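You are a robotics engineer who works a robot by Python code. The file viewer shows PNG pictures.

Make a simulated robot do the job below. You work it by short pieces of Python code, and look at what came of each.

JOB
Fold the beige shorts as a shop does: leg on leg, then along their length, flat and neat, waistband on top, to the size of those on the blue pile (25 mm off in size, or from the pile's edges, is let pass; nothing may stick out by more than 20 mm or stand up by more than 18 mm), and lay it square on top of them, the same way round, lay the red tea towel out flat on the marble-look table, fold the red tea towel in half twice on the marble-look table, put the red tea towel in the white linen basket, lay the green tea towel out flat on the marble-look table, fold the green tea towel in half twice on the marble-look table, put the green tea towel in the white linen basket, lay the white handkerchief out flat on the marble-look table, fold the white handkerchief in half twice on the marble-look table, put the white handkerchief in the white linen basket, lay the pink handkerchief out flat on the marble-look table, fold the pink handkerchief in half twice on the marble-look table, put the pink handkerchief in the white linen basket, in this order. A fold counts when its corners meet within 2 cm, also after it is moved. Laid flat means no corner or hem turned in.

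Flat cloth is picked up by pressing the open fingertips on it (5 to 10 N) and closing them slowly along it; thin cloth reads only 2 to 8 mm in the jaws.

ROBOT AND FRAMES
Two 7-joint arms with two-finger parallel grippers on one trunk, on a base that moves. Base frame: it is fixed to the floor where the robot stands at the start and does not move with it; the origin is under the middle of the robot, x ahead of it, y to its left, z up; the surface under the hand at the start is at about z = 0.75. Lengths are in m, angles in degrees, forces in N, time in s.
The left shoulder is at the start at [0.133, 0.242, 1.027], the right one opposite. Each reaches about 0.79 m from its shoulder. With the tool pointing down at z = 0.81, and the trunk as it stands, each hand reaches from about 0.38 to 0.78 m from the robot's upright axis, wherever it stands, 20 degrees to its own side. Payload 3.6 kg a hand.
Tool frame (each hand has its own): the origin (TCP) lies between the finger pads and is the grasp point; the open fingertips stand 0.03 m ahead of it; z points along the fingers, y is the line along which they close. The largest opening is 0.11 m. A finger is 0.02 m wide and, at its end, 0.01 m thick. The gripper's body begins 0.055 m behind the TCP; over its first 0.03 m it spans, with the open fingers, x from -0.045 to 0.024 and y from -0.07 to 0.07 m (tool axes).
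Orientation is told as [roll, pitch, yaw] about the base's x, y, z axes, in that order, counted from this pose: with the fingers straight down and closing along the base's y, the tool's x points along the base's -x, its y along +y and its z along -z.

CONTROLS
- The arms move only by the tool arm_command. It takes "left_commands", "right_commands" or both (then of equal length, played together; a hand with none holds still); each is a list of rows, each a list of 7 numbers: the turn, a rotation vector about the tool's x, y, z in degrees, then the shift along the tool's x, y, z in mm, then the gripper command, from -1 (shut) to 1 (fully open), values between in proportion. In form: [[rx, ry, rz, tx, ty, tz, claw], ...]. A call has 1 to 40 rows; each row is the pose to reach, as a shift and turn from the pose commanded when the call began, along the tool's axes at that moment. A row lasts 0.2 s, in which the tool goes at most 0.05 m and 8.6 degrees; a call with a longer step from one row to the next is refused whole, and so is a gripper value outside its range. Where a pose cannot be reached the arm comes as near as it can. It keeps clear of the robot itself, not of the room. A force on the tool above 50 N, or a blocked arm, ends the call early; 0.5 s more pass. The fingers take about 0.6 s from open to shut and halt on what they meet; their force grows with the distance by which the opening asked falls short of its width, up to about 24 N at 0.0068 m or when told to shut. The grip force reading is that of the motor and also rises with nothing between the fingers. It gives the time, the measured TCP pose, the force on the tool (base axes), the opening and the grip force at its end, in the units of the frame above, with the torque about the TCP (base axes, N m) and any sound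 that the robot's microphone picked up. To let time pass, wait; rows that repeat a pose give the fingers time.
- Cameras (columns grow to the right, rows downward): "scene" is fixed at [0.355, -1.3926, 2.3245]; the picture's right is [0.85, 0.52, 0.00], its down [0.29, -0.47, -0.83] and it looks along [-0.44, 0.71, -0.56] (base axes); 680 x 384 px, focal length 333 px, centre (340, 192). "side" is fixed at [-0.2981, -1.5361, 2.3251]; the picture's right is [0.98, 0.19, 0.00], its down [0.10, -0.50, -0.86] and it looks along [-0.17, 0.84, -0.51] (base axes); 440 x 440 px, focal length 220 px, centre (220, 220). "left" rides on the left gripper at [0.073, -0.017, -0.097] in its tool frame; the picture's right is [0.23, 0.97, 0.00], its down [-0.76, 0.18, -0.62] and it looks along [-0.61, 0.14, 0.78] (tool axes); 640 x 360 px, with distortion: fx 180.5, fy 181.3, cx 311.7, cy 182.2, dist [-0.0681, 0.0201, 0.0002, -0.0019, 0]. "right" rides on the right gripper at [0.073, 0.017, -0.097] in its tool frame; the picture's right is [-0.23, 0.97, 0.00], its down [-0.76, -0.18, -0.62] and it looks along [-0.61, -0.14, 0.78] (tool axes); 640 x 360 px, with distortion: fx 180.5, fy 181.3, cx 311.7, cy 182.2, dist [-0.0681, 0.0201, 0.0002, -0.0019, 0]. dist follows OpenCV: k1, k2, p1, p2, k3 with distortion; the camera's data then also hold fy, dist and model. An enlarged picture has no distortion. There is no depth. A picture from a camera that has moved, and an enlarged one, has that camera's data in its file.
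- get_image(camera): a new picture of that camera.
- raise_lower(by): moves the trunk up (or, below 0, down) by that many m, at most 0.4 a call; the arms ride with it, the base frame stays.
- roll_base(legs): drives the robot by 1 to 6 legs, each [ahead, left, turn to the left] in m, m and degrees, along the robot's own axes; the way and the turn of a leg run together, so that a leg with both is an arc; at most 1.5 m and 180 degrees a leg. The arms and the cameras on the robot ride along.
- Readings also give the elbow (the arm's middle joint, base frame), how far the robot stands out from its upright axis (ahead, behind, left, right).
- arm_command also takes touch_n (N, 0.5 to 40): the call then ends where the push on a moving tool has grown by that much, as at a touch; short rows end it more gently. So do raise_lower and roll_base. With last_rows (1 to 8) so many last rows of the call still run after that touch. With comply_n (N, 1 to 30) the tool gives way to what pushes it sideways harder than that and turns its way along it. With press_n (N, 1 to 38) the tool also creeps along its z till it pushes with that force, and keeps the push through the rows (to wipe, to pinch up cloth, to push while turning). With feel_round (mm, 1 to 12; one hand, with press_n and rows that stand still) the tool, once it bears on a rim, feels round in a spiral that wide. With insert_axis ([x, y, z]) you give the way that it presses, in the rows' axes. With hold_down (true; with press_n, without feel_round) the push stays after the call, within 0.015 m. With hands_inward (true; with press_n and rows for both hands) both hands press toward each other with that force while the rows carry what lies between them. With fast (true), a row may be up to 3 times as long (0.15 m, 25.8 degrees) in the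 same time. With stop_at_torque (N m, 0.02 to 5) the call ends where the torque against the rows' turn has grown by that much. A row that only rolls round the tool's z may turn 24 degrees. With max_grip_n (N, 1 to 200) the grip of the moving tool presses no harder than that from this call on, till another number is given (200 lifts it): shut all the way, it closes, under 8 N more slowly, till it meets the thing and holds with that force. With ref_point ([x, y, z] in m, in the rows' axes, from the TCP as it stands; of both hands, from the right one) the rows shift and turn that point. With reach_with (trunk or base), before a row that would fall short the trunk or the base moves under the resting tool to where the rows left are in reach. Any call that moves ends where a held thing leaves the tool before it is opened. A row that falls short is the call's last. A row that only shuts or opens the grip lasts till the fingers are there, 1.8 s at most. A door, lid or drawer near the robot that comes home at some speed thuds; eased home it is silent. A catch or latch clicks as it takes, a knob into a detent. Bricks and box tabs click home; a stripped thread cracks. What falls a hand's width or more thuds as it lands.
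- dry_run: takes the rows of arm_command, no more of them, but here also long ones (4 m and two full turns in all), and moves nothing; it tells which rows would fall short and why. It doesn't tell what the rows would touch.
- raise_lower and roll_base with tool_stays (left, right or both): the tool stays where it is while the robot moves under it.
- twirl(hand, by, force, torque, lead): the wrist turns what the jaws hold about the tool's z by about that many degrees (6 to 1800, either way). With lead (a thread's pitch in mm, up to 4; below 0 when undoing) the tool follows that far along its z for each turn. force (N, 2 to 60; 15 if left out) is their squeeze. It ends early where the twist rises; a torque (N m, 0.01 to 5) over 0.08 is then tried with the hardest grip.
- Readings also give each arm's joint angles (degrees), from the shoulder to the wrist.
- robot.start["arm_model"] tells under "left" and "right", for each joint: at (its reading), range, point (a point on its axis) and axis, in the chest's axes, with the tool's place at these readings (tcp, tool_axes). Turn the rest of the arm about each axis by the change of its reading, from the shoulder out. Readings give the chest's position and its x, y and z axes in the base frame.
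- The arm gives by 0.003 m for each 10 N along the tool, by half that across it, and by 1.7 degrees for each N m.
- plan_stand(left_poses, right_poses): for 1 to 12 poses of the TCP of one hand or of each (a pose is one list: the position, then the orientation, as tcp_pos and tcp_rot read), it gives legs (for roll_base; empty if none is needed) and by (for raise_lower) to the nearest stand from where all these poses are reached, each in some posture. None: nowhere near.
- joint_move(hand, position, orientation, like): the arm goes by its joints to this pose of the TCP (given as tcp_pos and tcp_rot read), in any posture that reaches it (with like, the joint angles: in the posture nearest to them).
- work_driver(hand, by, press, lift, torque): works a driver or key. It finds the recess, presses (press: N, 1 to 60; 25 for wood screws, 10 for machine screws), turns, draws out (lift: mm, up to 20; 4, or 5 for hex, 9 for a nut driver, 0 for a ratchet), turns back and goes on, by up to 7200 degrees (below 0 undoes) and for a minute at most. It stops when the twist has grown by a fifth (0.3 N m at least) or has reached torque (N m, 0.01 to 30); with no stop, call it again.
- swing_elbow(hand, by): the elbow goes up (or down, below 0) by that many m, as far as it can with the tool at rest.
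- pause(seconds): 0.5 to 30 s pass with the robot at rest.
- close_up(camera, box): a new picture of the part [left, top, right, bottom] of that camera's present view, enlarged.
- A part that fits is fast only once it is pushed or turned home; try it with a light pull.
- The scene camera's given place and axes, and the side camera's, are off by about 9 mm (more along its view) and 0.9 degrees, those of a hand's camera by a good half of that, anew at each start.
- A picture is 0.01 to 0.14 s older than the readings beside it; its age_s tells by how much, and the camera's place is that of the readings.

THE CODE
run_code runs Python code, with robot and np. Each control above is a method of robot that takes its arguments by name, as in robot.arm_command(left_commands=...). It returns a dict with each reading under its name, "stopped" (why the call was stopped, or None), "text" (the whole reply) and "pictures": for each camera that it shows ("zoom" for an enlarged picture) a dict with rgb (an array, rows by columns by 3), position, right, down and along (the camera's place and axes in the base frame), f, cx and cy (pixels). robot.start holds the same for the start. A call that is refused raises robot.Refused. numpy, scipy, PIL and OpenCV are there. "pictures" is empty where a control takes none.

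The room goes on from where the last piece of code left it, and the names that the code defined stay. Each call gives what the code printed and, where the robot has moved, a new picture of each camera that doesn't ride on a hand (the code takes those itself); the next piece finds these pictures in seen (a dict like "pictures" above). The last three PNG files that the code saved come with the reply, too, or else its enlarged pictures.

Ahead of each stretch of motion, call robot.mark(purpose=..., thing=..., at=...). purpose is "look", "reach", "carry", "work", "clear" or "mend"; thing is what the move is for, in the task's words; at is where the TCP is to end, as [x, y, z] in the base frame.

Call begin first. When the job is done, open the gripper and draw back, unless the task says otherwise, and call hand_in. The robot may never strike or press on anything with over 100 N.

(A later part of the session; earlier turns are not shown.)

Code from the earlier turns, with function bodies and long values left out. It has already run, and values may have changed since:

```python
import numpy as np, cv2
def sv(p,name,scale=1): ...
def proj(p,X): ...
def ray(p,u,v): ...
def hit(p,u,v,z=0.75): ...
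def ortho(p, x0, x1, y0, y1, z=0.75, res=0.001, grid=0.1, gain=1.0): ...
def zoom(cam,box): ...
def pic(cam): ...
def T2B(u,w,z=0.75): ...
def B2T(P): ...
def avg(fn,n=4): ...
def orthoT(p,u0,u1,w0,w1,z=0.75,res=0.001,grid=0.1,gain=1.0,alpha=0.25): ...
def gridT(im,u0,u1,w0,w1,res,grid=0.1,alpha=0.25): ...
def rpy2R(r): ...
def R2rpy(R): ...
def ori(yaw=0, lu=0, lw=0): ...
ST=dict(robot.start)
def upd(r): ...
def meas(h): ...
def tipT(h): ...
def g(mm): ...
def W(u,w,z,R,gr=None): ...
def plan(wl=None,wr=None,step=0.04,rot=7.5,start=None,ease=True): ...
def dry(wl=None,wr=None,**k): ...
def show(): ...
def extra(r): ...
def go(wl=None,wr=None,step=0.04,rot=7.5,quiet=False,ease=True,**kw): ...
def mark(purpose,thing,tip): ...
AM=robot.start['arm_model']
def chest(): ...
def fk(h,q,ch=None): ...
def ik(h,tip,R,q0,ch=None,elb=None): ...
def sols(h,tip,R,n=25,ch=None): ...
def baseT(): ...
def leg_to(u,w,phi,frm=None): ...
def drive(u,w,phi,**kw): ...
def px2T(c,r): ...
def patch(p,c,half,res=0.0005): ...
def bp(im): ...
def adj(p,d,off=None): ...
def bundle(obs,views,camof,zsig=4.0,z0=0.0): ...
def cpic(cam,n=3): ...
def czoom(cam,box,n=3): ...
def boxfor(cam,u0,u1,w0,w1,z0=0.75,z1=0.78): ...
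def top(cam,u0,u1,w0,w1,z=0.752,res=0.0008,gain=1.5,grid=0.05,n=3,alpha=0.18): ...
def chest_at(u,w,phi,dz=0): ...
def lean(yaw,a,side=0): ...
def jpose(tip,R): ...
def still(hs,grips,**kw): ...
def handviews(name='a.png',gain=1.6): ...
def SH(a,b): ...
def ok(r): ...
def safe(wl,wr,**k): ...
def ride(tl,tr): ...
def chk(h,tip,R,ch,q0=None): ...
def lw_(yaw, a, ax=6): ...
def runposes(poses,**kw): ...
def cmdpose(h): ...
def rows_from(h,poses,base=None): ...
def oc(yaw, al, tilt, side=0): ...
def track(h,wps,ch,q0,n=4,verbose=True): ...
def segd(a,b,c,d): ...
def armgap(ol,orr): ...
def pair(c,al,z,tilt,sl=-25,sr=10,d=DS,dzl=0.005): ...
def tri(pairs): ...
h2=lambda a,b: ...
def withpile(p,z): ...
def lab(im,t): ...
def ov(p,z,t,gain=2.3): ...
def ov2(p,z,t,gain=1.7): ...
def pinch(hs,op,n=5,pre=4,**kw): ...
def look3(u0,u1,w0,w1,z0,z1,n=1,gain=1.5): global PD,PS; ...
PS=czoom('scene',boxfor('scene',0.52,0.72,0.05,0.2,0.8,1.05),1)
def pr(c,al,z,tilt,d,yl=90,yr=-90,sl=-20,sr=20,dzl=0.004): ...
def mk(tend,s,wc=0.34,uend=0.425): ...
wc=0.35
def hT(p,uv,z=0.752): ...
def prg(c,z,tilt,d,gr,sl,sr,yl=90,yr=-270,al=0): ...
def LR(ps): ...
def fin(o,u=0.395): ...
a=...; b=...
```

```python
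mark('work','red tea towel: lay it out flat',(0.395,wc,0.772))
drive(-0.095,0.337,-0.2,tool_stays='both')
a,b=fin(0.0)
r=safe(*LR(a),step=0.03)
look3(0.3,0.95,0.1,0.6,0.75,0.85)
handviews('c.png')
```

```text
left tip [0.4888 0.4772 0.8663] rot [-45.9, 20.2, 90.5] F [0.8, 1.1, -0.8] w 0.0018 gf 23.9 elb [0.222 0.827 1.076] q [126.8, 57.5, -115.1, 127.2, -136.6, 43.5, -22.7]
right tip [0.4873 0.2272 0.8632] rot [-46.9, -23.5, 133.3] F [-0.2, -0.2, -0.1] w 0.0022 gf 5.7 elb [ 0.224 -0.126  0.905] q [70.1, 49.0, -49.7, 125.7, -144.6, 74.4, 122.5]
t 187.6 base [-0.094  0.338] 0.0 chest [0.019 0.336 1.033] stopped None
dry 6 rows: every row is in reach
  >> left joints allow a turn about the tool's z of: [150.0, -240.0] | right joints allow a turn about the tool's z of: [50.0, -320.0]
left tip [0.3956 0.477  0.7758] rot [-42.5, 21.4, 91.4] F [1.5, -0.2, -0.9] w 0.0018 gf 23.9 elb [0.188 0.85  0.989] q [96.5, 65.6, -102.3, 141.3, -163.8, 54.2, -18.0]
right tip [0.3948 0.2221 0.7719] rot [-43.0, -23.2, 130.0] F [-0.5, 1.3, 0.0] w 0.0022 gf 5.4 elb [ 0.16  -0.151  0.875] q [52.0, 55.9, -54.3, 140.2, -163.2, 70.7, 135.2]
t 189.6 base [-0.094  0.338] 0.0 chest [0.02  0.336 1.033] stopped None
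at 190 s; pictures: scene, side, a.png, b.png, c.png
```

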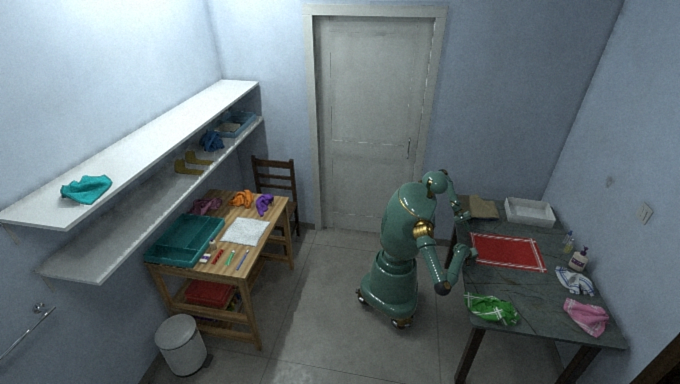

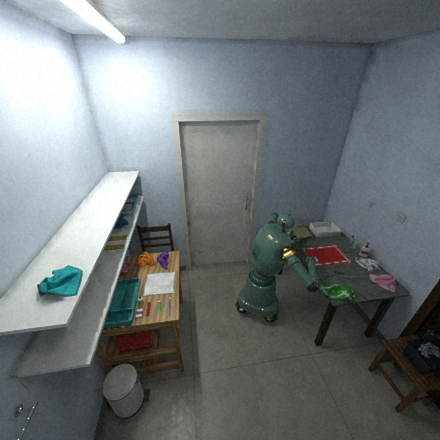

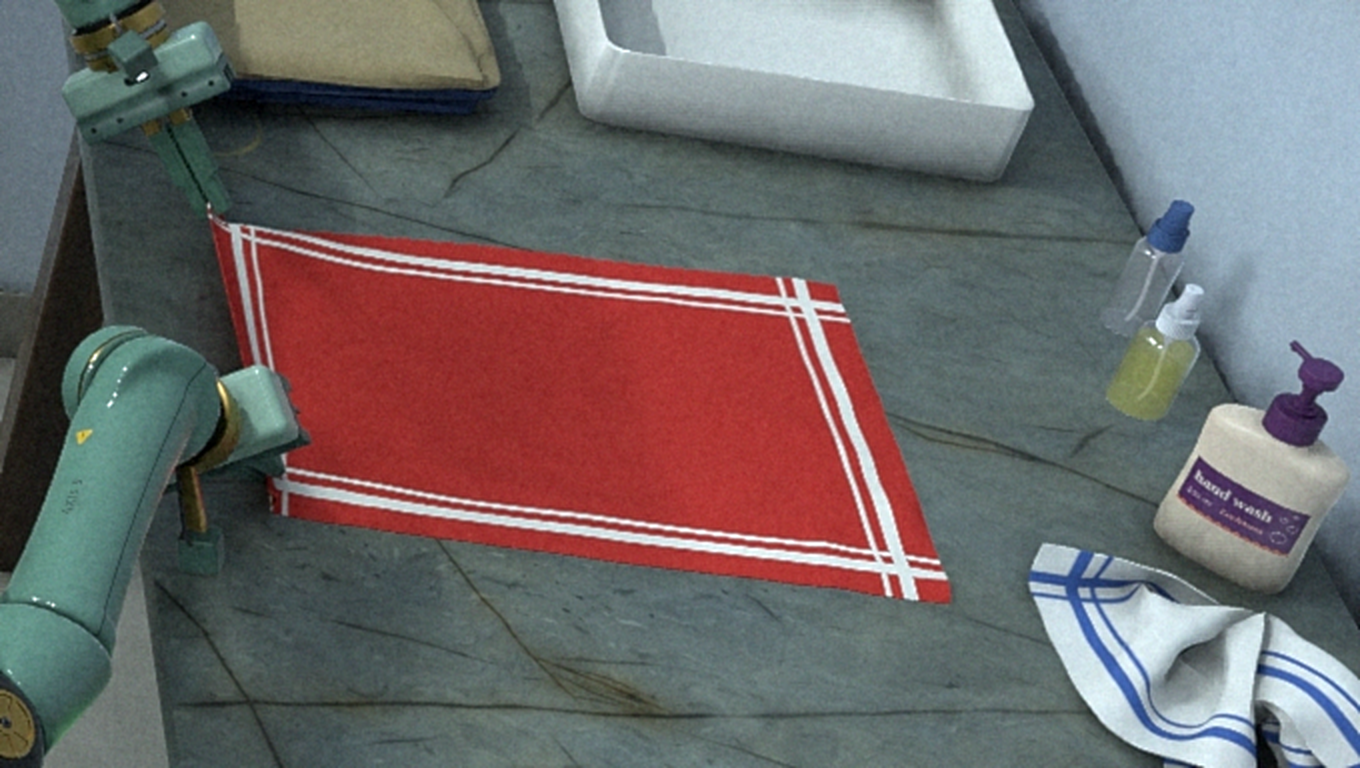

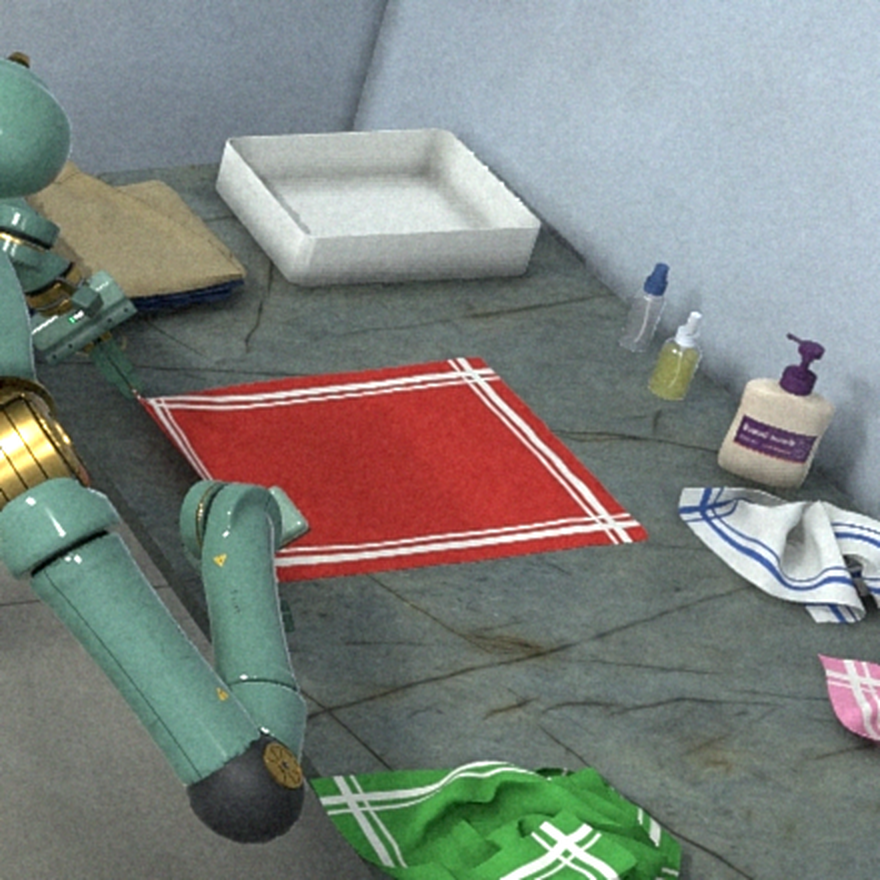

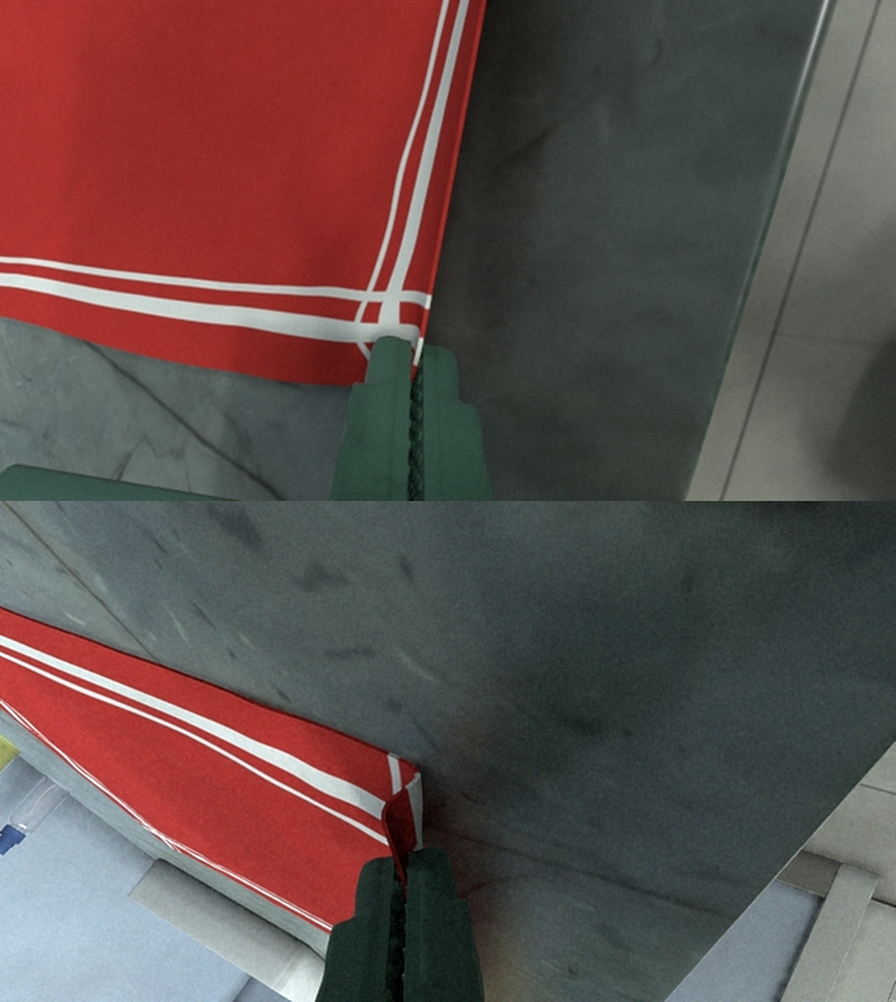

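```python
def Wl(u,w,z,tilt,side,gr,yaw=90,al=0): return W(u,w,z,oc(yaw,al,tilt,side),gr)
wl=[Wl(0.393,0.479,0.777,38,-28,g(17)),Wl(0.374,0.488,0.774,28,-28,g(18)),Wl(0.360,0.493,0.777,20,-26,g(20)),Wl(0.368,0.495,0.825,14,-20,g(36)),Wl(0.50,0.49,0.885,8,-8,g(44))]
wr=[Wl(0.393,0.215,0.773,38,30,g(17)),Wl(0.374,0.200,0.769,28,30,g(18)),Wl(0.360,0.193,0.772,20,28,g(20)),Wl(0.368,0.195,0.825,14,20,g(36)),Wl(0.50,0.21,0.885,8,8,g(44))]
mark('clear','red tea towel',(0.50,0.35,0.885))
r=safe(wl,wr,step=[0.02,0.02,0.02,0.035,0.04])
look3(0.3,0.95,0.1,0.6,0.75,0.85)
sv(np.vstack([top(c,0.33,0.9,0.12,0.56,res=0.0008,n=1) for c in('left','right')]),'c.png',1)
```

```text
dry 10 rows: every row is in reach
  >> left joints allow a turn about the tool's z of: [110.0, -260.0] | right joints allow a turn about the tool's z of: [80.0, -290.0]
left tip [0.4995 0.4908 0.8848] rot [-7.8, 8.1, 109.1] F [-0.1, 0.4, -0.2] w 0.0437 gf 0.0 elb [0.291 0.749 1.101] q [126.1, 38.4, -100.7, 97.2, -106.2, 92.8, -60.5]
right tip [0.5    0.21   0.8856] rot [-8.1, -7.6, 111.2] F [-0.2, 0.1, -0.5] w 0.044 gf 0.2 elb [ 0.318 -0.048  1.012] q [103.3, 32.2, -69.0, 96.0, -137.8, 121.3, 109.5]
t 192.3 base [-0.094  0.338] 0.0 chest [0.02  0.336 1.033] stopped None
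at 192 s; pictures: scene, side, a.png, b.png, c.png
```

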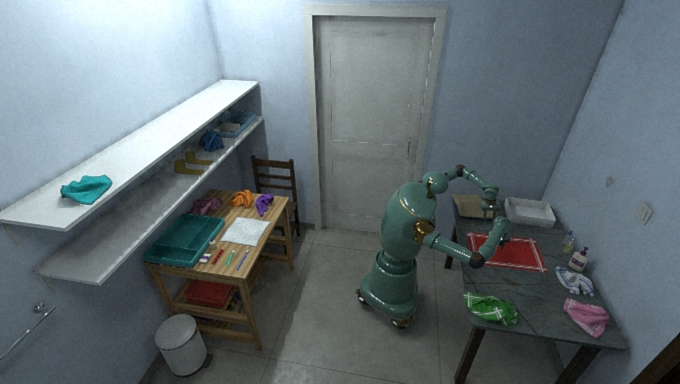

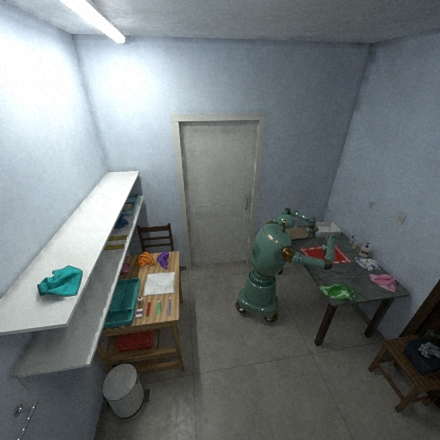

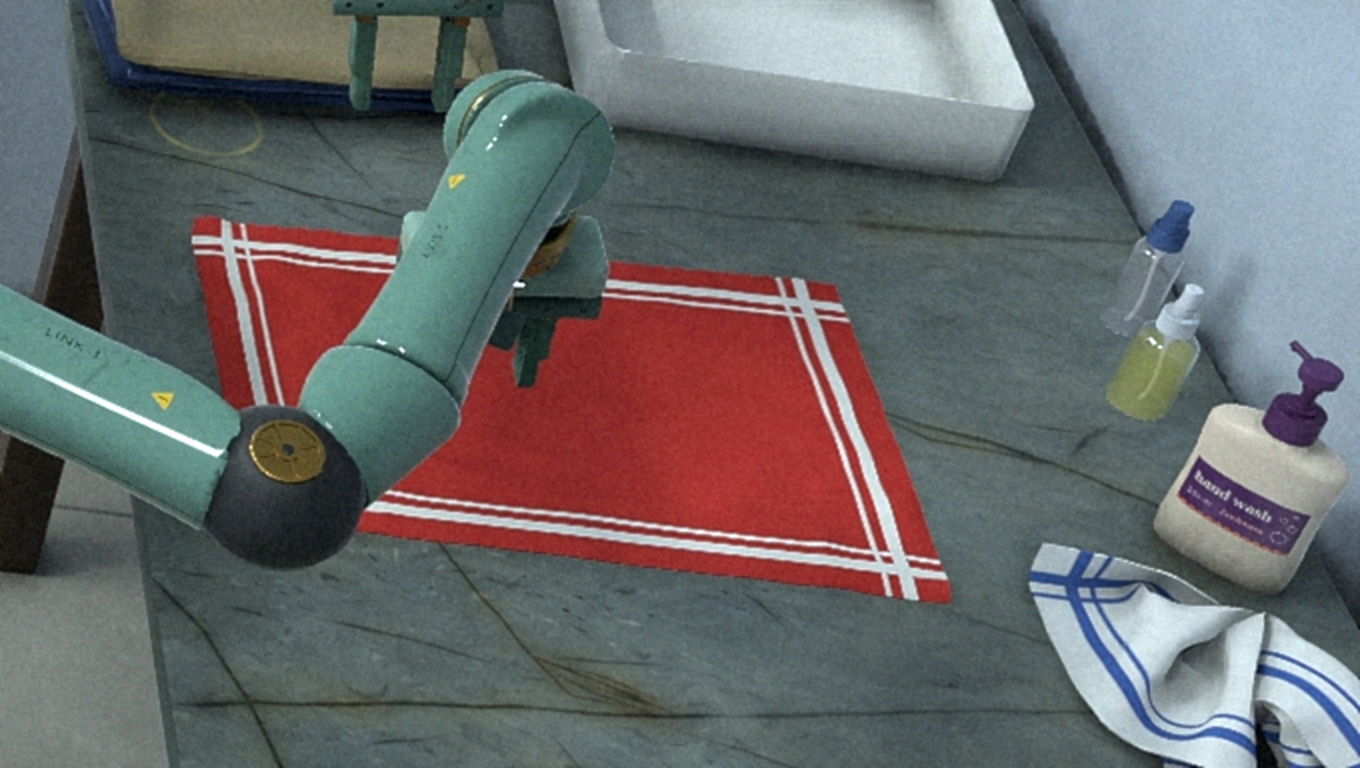

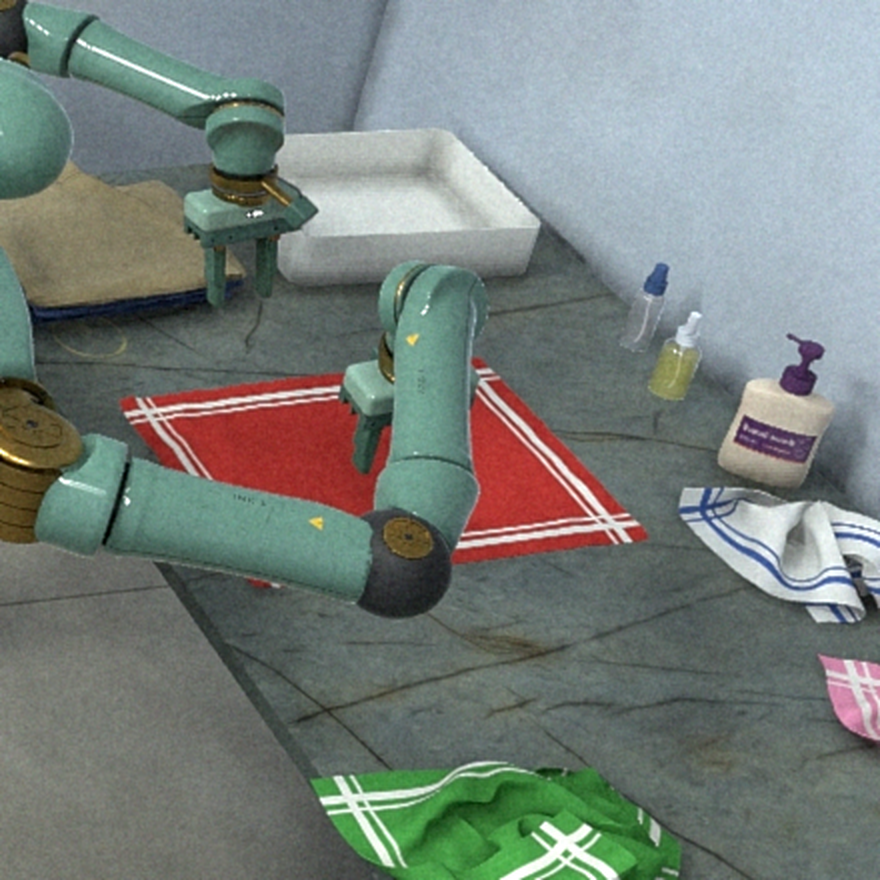

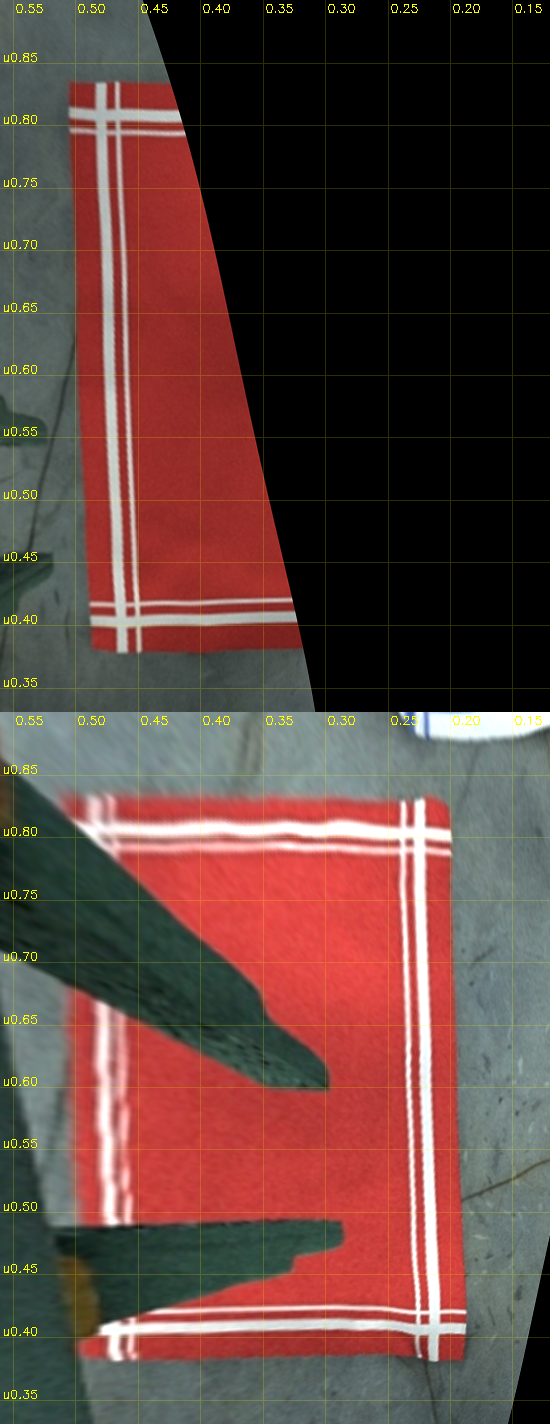

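```python
mark('reach','red tea towel: middles of the long edges',(0.606,0.347,0.752))
wl=[Wl(0.585,0.478,0.84,2,-2,g(36)),Wl(0.606,0.474,0.785,0,0,g(34))]
wr=[Wl(0.585,0.218,0.836,2,2,g(36)),Wl(0.606,0.220,0.781,0,0,g(34))]
r=safe(wl,wr)
sv(np.hstack([top('left',0.35,0.87,0.38,0.56,res=0.0005,n=1),top('right',0.35,0.87,0.14,0.32,res=0.0005,n=1,gain=1.2)]),'c.png',1)
```

```text
dry 5 rows: every row is in reach
  >> left joints allow a turn about the tool's z of: [80.0, -260.0] | right joints allow a turn about the tool's z of: [90.0, -260.0]
left tip [0.6066 0.474  0.7852] rot [-0.4, 0.0, 110.0] F [-0.3, 0.4, -0.1] w 0.0356 gf 0.0 elb [0.35  0.608 1.044] q [113.3, 10.6, -108.4, 46.0, -103.8, 96.5, -85.8]
right tip [0.6068 0.2197 0.7811] rot [-0.3, -0.1, 109.8] F [0.0, 0.0, 0.0] w 0.0335 gf 0.0 elb [0.351 0.081 0.998] q [102.3, 7.8, -79.6, 42.7, -137.7, 111.7, 88.0]
t 194.0 base [-0.094  0.338] 0.0 chest [0.021 0.336 1.033] stopped None
at 194 s; pictures: scene, side, c.png
```

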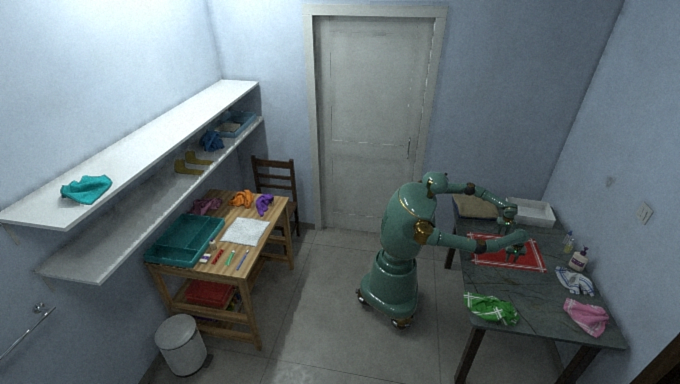

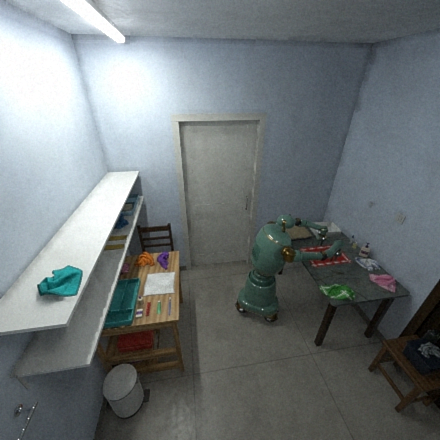

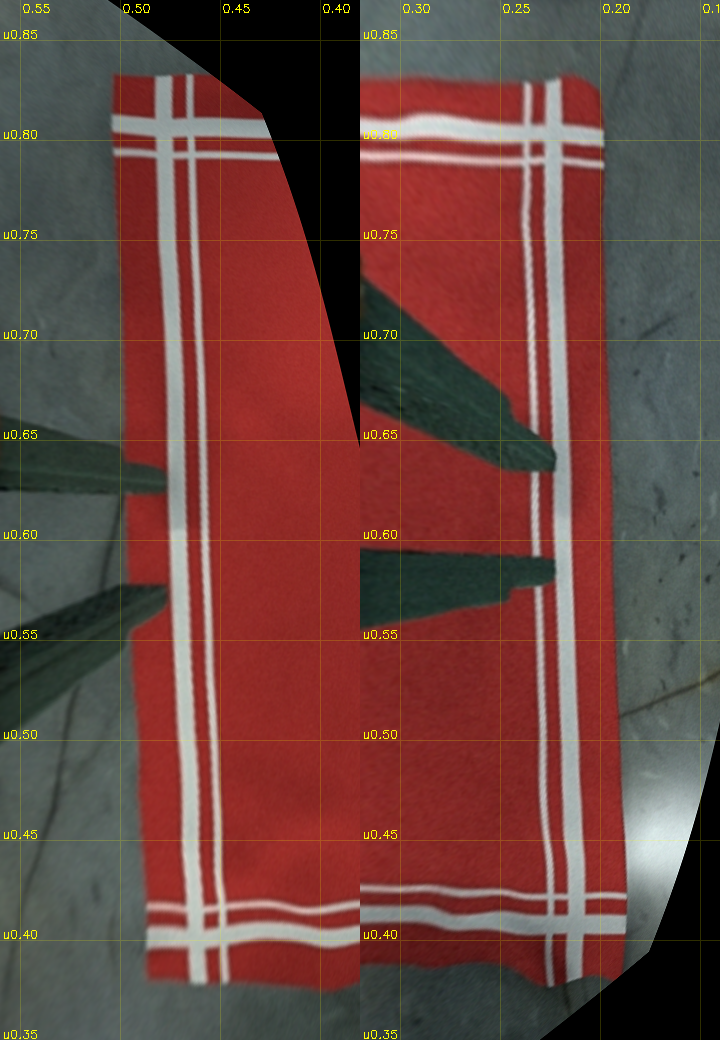

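```python
r=go([Wl(0.6055,0.474,0.758,0,0,g(34))],[Wl(0.605,0.220,0.754,0,0,g(34))],step=0.02,quiet=True)
r=pinch(['left','right'],34,5); show()
sv(np.hstack([top('left',0.35,0.87,0.38,0.56,res=0.0005,n=1),top('right',0.35,0.87,0.14,0.32,res=0.0005,n=1,gain=1.2)]),'c.png',1)
handviews('b.png')
sv(top('scene',0.33,0.9,0.12,0.56,res=0.0006,n=1),'a.png',1)
```

```text
>> left joints allow a turn about the tool's z of: [80.0, -260.0] | right joints allow a turn about the tool's z of: [90.0, -260.0]
  >> left_mean force: [-0.48, 0.43, 4.8] | right_mean force: [0.26, -0.05, 4.48] | left joints allow a turn about the tool's z of: [80.0, -260.0] | right joints allow a turn about the tool's z of: [90.0, -260.0]
left tip [0.6058 0.4742 0.7559] rot [0.0, -0.2, 110.2] F [-0.7, 0.4, 5.0] w 0.0028 gf 5.0 elb [0.351 0.602 1.026] q [110.0, 9.4, -108.5, 43.6, -104.0, 94.1, -85.5]
right tip [0.6045 0.2202 0.75  ] rot [0.1, 0.3, 109.8] F [-0.4, -0.5, 4.6] w 0.0029 gf 2.5 elb [0.349 0.087 0.982] q [99.3, 6.7, -79.7, 40.7, -137.9, 108.5, 88.7]
t 202.6 base [-0.094  0.338] 0.0 chest [0.02  0.336 1.033] stopped None
at 203 s; pictures: scene, side, c.png, b.png, a.png
```

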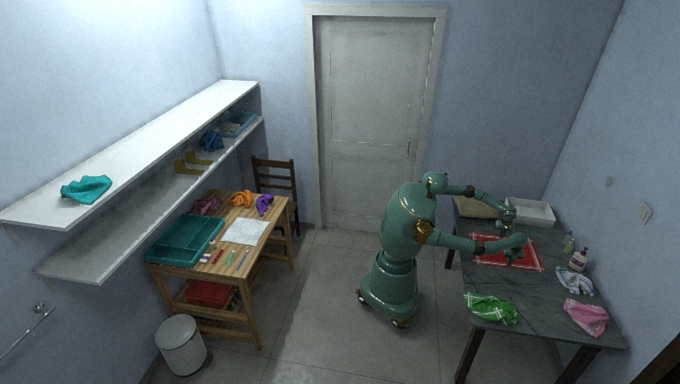

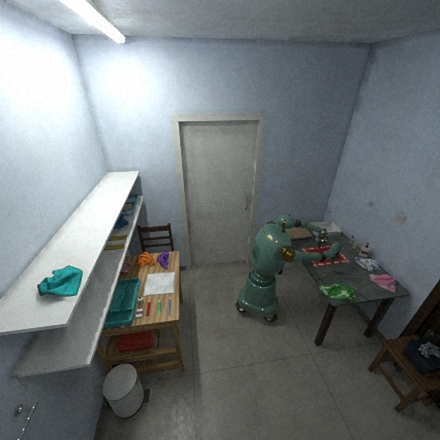

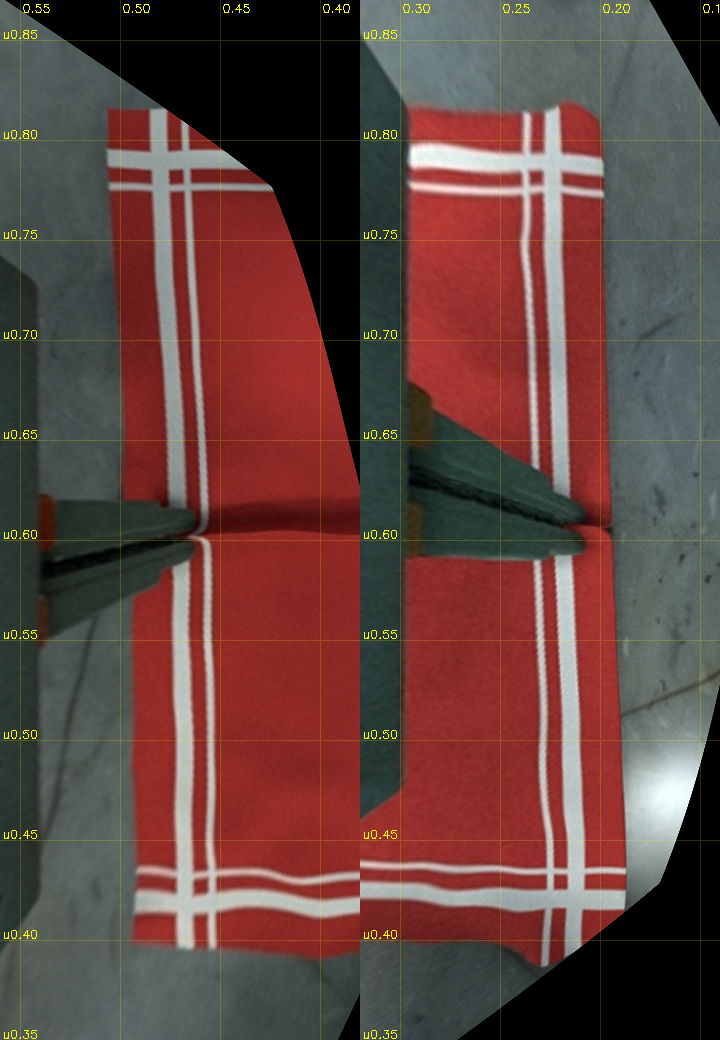

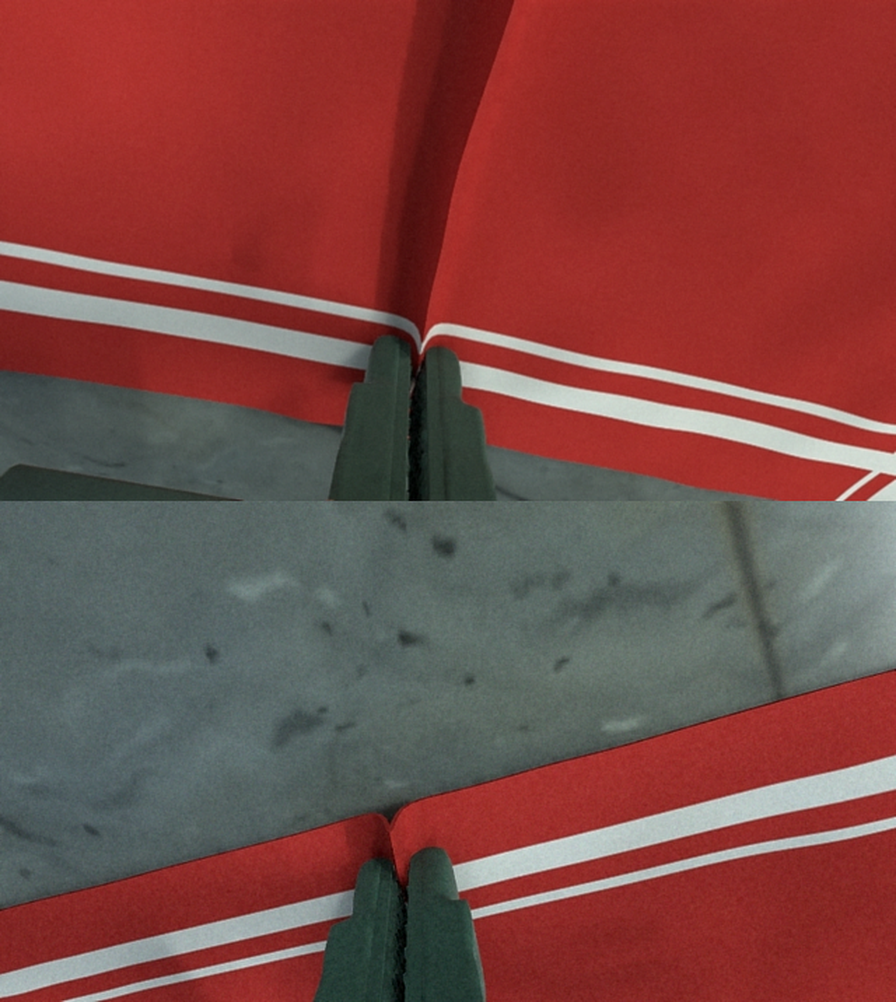

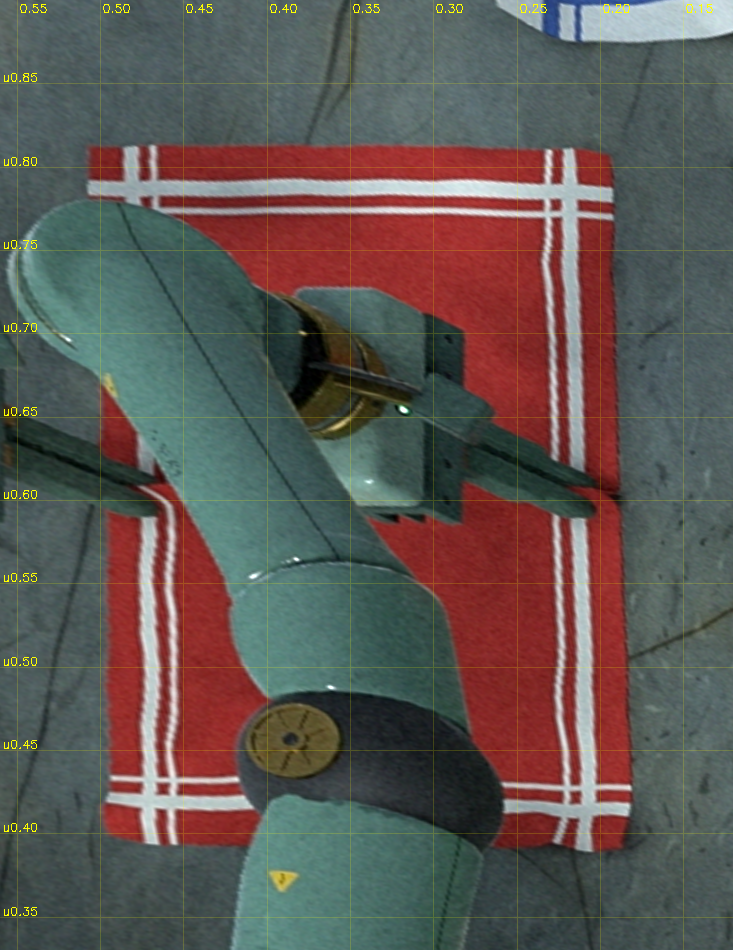

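```python
def dirv(a): return np.array([np.cos(np.radians(a)),np.sin(np.radians(a))])
d1=0.254
up1=[prg((0.605,0.347),0.80,2,d1,-1,0,0),prg((0.605,0.35),0.90,12,d1,-1,0,0),prg((0.607,0.365),0.972,26,d1,-1,0,0,al=6),prg((0.615,0.42),0.982,36,d1,-1,0,0,al=40)]
def laypath(C,al,L,d,tend=35,t0=36,ztop=None,zend=0.772,sl=0,sr=0,yl=90,yr=-270,extra_=0.012,z0=0.75):
    # hanging length L below the tips; C: where the hems touch
    C=np.array(C); e=dirv(al); k=dict(al=al,yl=yl,yr=yr)
    return [prg(C-e*0.035,z0+L-0.016,t0,d,-1,sl,sr,**k),prg(C-e*(0.5*L+0.012),z0+0.58*L,(t0+tend)/2,d,-1,sl,sr,**k),prg(C-e*(0.85*L+0.012),z0+0.24*L,tend,d,-1,sl,sr,**k),prg(C-e*(L+extra_),zend,tend,d,-1,sl,sr,**k)]
l1=laypath((0.615,0.42),40,0.212,d1)
print([np.round(B2T(x[0]),3) for x in l1[-1]])
r=dry(*LR(up1+l1))
```

```text
[array([0.362, 0.373, 0.776]), array([0.525, 0.179, 0.772])]
dry 20 rows: every row is in reach
at 203 s; pictures: scene, side
```

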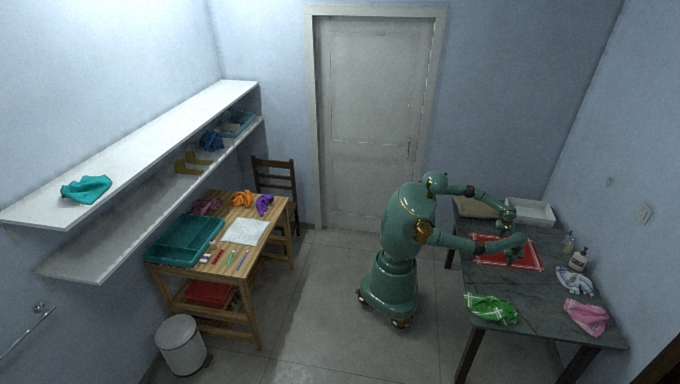

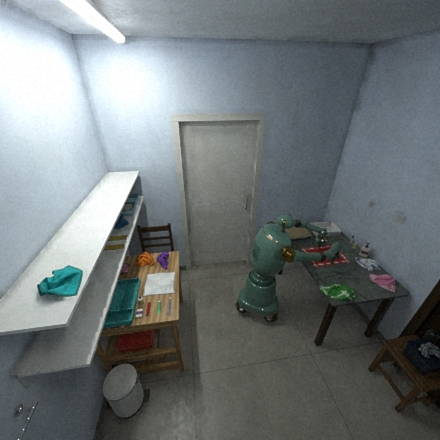

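```python
F=np.array([0.615,0.42])-dirv(40)*0.224; c2=F+dirv(40)*(0.1135-0.015); print(F,c2)
d2=0.177; k2=dict(al=-50,yl=270,yr=-270)
rel=[prg(F-dirv(40)*0.03,0.79,28,d1,g(20),0,0,al=40),prg((F+c2)/2,0.86,5,0.22,g(34),-5,5,al=-5,yl=180),prg(c2,0.80,0,d2,g(34),0,0,**k2),prg(c2,0.755,0,d2,g(34),0,0,**k2)]
C2=c2+dirv(-50)*0.07
up2=[prg(c2,0.85,8,d2,-1,0,0,**k2),prg(C2,0.905,30,d2,-1,0,0,**k2)]
l2=laypath(C2,-50,0.135,d2,yl=270,t0=30)
A,B=LR(up1+l1+rel+up2+l2)
ol=track('left',A,chest(),ST['left_joint angles']); orr=track('right',B,chest(),ST['right_joint angles']); print(armgap(ol,orr))
```

```text
[0.44340604 0.27601558] [0.51886142 0.33933015]
  l [0.6  0.47 0.8 ] [ 115.   12. -108.   50. -104.   96.  -84.] e0.000 0 elb [0.35 0.62 1.06] wr [0.6  0.47 1.02]
  l [0.6  0.48 0.9 ] [ 127.   19. -106.   64. -108.   96.  -75.] e0.000 0 elb [0.33 0.65 1.11] wr [0.56 0.48 1.12]
  l [0.59 0.49 0.98] [ 136.   27. -105.   82. -116.   94.  -58.] e0.000 0 elb [0.3  0.69 1.15] wr [0.5  0.48 1.17]
  l [0.53 0.52 0.99] [ 144.   24. -112.   97. -130.  111.  -20.] e0.000 0 elb [0.29 0.68 1.19] wr [0.43 0.43 1.16]
  l [0.51 0.49 0.95] [ 141.   23. -111.  104. -132.  112.  -11.] e0.000 0 elb [0.29 0.67 1.18] wr [0.41 0.41 1.13]
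  l [0.44 0.44 0.88] [ 134.   15. -110.  114. -136.  115.    7.] e0.000 0 elb [0.32 0.63 1.15] wr [0.35 0.36 1.06]
  l [0.39 0.39 0.8 ] [ 124.    4. -111.  116. -141.  118.   21.] e0.000 0 elb [0.34 0.57 1.1 ] wr [0.29 0.31 0.99]
  l [0.36 0.37 0.78] [ 120.   -2. -113.  115. -143.  119.   26.] e0.000 0 elb [0.34 0.54 1.08] wr [0.27 0.29 0.96]
  l [0.34 0.35 0.79] [ 120.   -0. -106.  116. -139.  119.   25.] e0.000 0 elb [0.35 0.55 1.08] wr [0.26 0.29 0.99]
  l [0.49 0.42 0.86] [ 112.   26.  -84.   92. -124.  110.   25.] e0.000 0 elb [0.33 0.69 1.05] wr [0.47 0.44 1.08]
  l [0.59 0.4  0.8 ] [ 107.    3.  -87.   44. -130.  111.   45.] e0.000 0 elb [0.35 0.56 1.02] wr [0.59 0.4  1.02]
  l [0.59 0.4  0.76] [ 102.    2.  -86.   43. -131.  106.   47.] e0.000 0 elb [0.35 0.56 0.99] wr [0.59 0.4  0.98]
  l [0.59 0.4  0.85] [ 109.   11.  -81.   58. -129.  109.   51.] e0.000 0 elb [0.35 0.61 1.03] wr [0.57 0.42 1.07]
  l [0.63 0.34 0.91] [ 106.   11.  -68.   60. -129.   92.   59.] e0.000 0 elb [0.35 0.61 1.02] wr [0.56 0.43 1.1 ]
  l [0.61 0.37 0.87] [ 100.   19.  -68.   73. -131.   90.   64.] e0.000 0 elb [0.34 0.65 0.99] wr [0.54 0.45 1.06]
  l [0.58 0.4  0.83] [  91.   29.  -66.   87. -133.   85.   69.] e0.000 0 elb [0.32 0.7  0.95] wr [0.5  0.49 1.02]
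  l [0.55 0.44 0.79] [  82.   38.  -64.   98. -134.   78.   72.] e0.000 0 elb [0.28 0.75 0.92] wr [0.47 0.54 0.97]
  l [0.54 0.46 0.78] [  79.   41.  -63.  102. -134.   77.   72.] e0.000 0 elb [0.26 0.76 0.92] wr [0.46 0.55 0.96]
  r [0.6  0.22 0.8 ] [ 104.   10.  -80.   47. -138.  113.   90.] e0.000 0 elb [0.35 0.07 1.01] wr [0.6  0.22 1.02]
  r [0.6  0.22 0.9 ] [ 112.   16.  -78.   62. -141.  116.   97.] e0.000 0 elb [0.35 0.04 1.05] wr [0.56 0.22 1.12]
  r [0.62 0.24 0.97] [ 116.   18.  -74.   70. -144.  111.   98.] e0.000 0 elb [0.34 0.03 1.07] wr [0.52 0.23 1.17]
  r [0.7  0.32 0.98] [ 115.   -1.  -63.   32. -130.   88.   55.] e0.000 0 elb [0.35 0.12 1.07] wr [0.6  0.24 1.16]
  r [0.67 0.3  0.95] [ 107.   12.  -64.   57. -133.   88.   66.] e0.000 0 elb [0.35 0.06 1.03] wr [0.57 0.22 1.12]
  r [0.61 0.25 0.87] [  95.   30.  -64.   87. -137.   87.   77.] e0.000 0 elb [ 0.32 -0.04  0.97] wr [0.51 0.16 1.05]
  r [0.55 0.2  0.8 ] [  82.   42.  -63.  103. -139.   81.   82.] e0.000 0 elb [ 0.27 -0.1   0.93] wr [0.45 0.12 0.98]
  r [0.53 0.18 0.77] [  77.   48.  -63.  109. -140.   77.   84.] e0.000 0 elb [ 0.24 -0.12  0.92] wr [0.43 0.1  0.95]
  r [0.5  0.16 0.79] [  82.   50.  -65.  111. -137.   87.   81.] e0.000 0 elb [ 0.24 -0.13  0.94] wr [0.42 0.09 0.98]
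  r [0.47 0.2  0.86] [ 100.   34.  -70.  102. -141.  125.  116.] e0.000 0 elb [ 0.31 -0.06  1.  ] wr [0.45 0.18 1.08]
  r [0.45 0.28 0.8 ] [  93.   18.  -71.   94. -153.  132.  163.] e0.000 0 elb [0.34 0.03 0.95] wr [0.45 0.28 1.02]
  r [0.45 0.28 0.76] [  88.   18.  -72.   93. -154.  127.  165.] e0.000 0 elb [0.33 0.03 0.93] wr [0.45 0.28 0.97]
  r [0.45 0.28 0.85] [ 103.   16.  -76.   95. -154.  138.  164.] e0.000 0 elb [0.35 0.04 1.  ] wr [0.43 0.31 1.07]
  r [0.5  0.23 0.9 ] [ 121.   16.  -94.   95. -153.  137.  163.] e0.000 0 elb [0.34 0.04 1.09] wr [0.43 0.31 1.1 ]
  r [0.47 0.26 0.87] [ 116.   12.  -93.   97. -157.  138.  169.] e0.000 0 elb [0.35 0.06 1.07] wr [0.4  0.34 1.06]
  r [0.44 0.29 0.83] [ 112.    5.  -95.   96. -163.  143.  171.] e0.003 2 elb [0.35 0.09 1.04] wr [0.38 0.38 1.02]
  r [0.41 0.33 0.78] [ 108.   -5.  -99.   89. -163.  144.  171.] e0.012 8 elb [0.35 0.15 1.02] wr [0.36 0.43 0.97]
  r [0.4  0.34 0.77] [ 107.   -8. -100.   86. -163.  145.  171.] e0.014 9 elb [0.34 0.17 1.01] wr [0.35 0.45 0.96]
0.14611184743024225
at 203 s; pictures: none, as the robot has not moved
```

```python
def evalp(ps,ch=None,ql=None,qr=None,n=2):
    A,B=LR(ps); ch=ch or chest()
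    ol=track('left',A,ch,ST['left_joint angles'] if ql is None else ql,n=n,verbose=False); orr=track('right',B,ch,ST['right_joint angles'] if qr is None else qr,n=n,verbose=False)
    s=''
    for h,o in (('left',ol),('right',orr)):
        lo,hi=np.array(AM[h]['range']).T; Q=np.array([x[0] for x in o]); m=np.minimum(Q-lo,hi-Q)
        s+=' %s e%.3f/%.0f marg %s minelbz %.2f'%(h[0],max(x[1] for x in o),max(x[2] for x in o),np.round(m.min(0)).astype(int).tolist(),min(x[3][3][2] for x in o))
    return s+' gap %.3f'%armgap(ol,orr)
for al,C,sh,yr2 in ((50,(0.60,0.43),0.12,-270),(50,(0.60,0.43),0.12,-90),(45,(0.61,0.42),0.14,-270),(55,(0.59,0.44),0.12,-270)):
    up=up1[:3]+[prg(C,0.982,38,d1,-1,0,0,al=al)]; l1=laypath(C,al,0.212,d1,t0=38)
    F=np.array(C)-dirv(al)*0.224; c2=F+dirv(al)*0.0985; k2=dict(al=al-90,yl=270,yr=yr2)
    rel=[prg(F-dirv(al)*0.03,0.79,28,d1,g(20),0,0,al=al),prg((F+c2)/2,0.86,5,0.22,g(34),-5,5,al=al-45,yl=180,yr=(-270+yr2)/2),prg(c2,0.755,0,d2,g(34),0,0,**k2)]
    C2=c2+dirv(al-90)*sh
    up2=[prg(c2,0.85,8,d2,-1,0,0,**k2),prg(C2,0.905,30,d2,-1,0,0,**k2)]; l2=laypath(C2,al-90,0.135,d2,yl=270,yr=yr2,t0=30)
    print(al,yr2,np.round(F,3),'corner u %.3f'%(F[0]-0.015*dirv(al)[0]-0.152*dirv(al)[1]),evalp(up+l1+rel+up2+l2))
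```

```text
50 -270 [0.456 0.258] corner u 0.330  l e0.000/0 marg [24, 14, 34, 36, 16, 39, 87] minelbz 0.90 r e0.008/6 marg [49, 14, 47, 10, 1, 32, 1] minelbz 0.92 gap 0.162
50 -90 [0.456 0.258] corner u 0.330  l e0.000/0 marg [24, 14, 34, 36, 16, 39, 87] minelbz 0.90 r e0.001/0 marg [42, 14, 35, 10, 15, 48, 74] minelbz 0.92 gap 0.177
45 -270 [0.452 0.262] corner u 0.334  l e0.003/1 marg [25, 9, 35, 10, 23, 43, 88] minelbz 0.94 r e0.008/6 marg [48, 21, 47, 25, 1, 29, 1] minelbz 0.91 gap 0.161
55 -270 [0.462 0.257] corner u 0.328  l e0.000/0 marg [23, 13, 34, 38, 15, 27, 77] minelbz 0.92 r e0.007/5 marg [50, 13, 46, 9, 1, 35, 1] minelbz 0.94 gap 0.166
at 203 s; pictures: none, as the robot has not moved
```

```python
al=45; C=(0.605,0.43)
up=[prg((0.605,0.347),0.80,2,d1+0.001,-1,0,0),prg((0.605,0.349),0.90,12,d1+0.002,-1,0,0),prg((0.607,0.36),0.972,24,d1+0.002,-1,0,0,al=6),prg(C,0.98,33,d1+0.002,-1,0,0,al=al)]
mark('work','red tea towel: first fold',(C[0],C[1],0.98))
r=safe(*LR(up),step=0.035)
look3(0.4,0.8,0.2,0.62,0.75,1.0)
handviews('c.png')
```

```text
dry 13 rows: right hand would fall short: row 13 (row 13: the arm is stretched; short by 0.007 m and 1.0 degrees; the last pose is in reach with the trunk moved by -0.05 m; with reach_with the robot looks for a place from which the rows are in reach)
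NOT MOVED
at 203 s; pictures: scene, side, a.png, b.png, c.png
```

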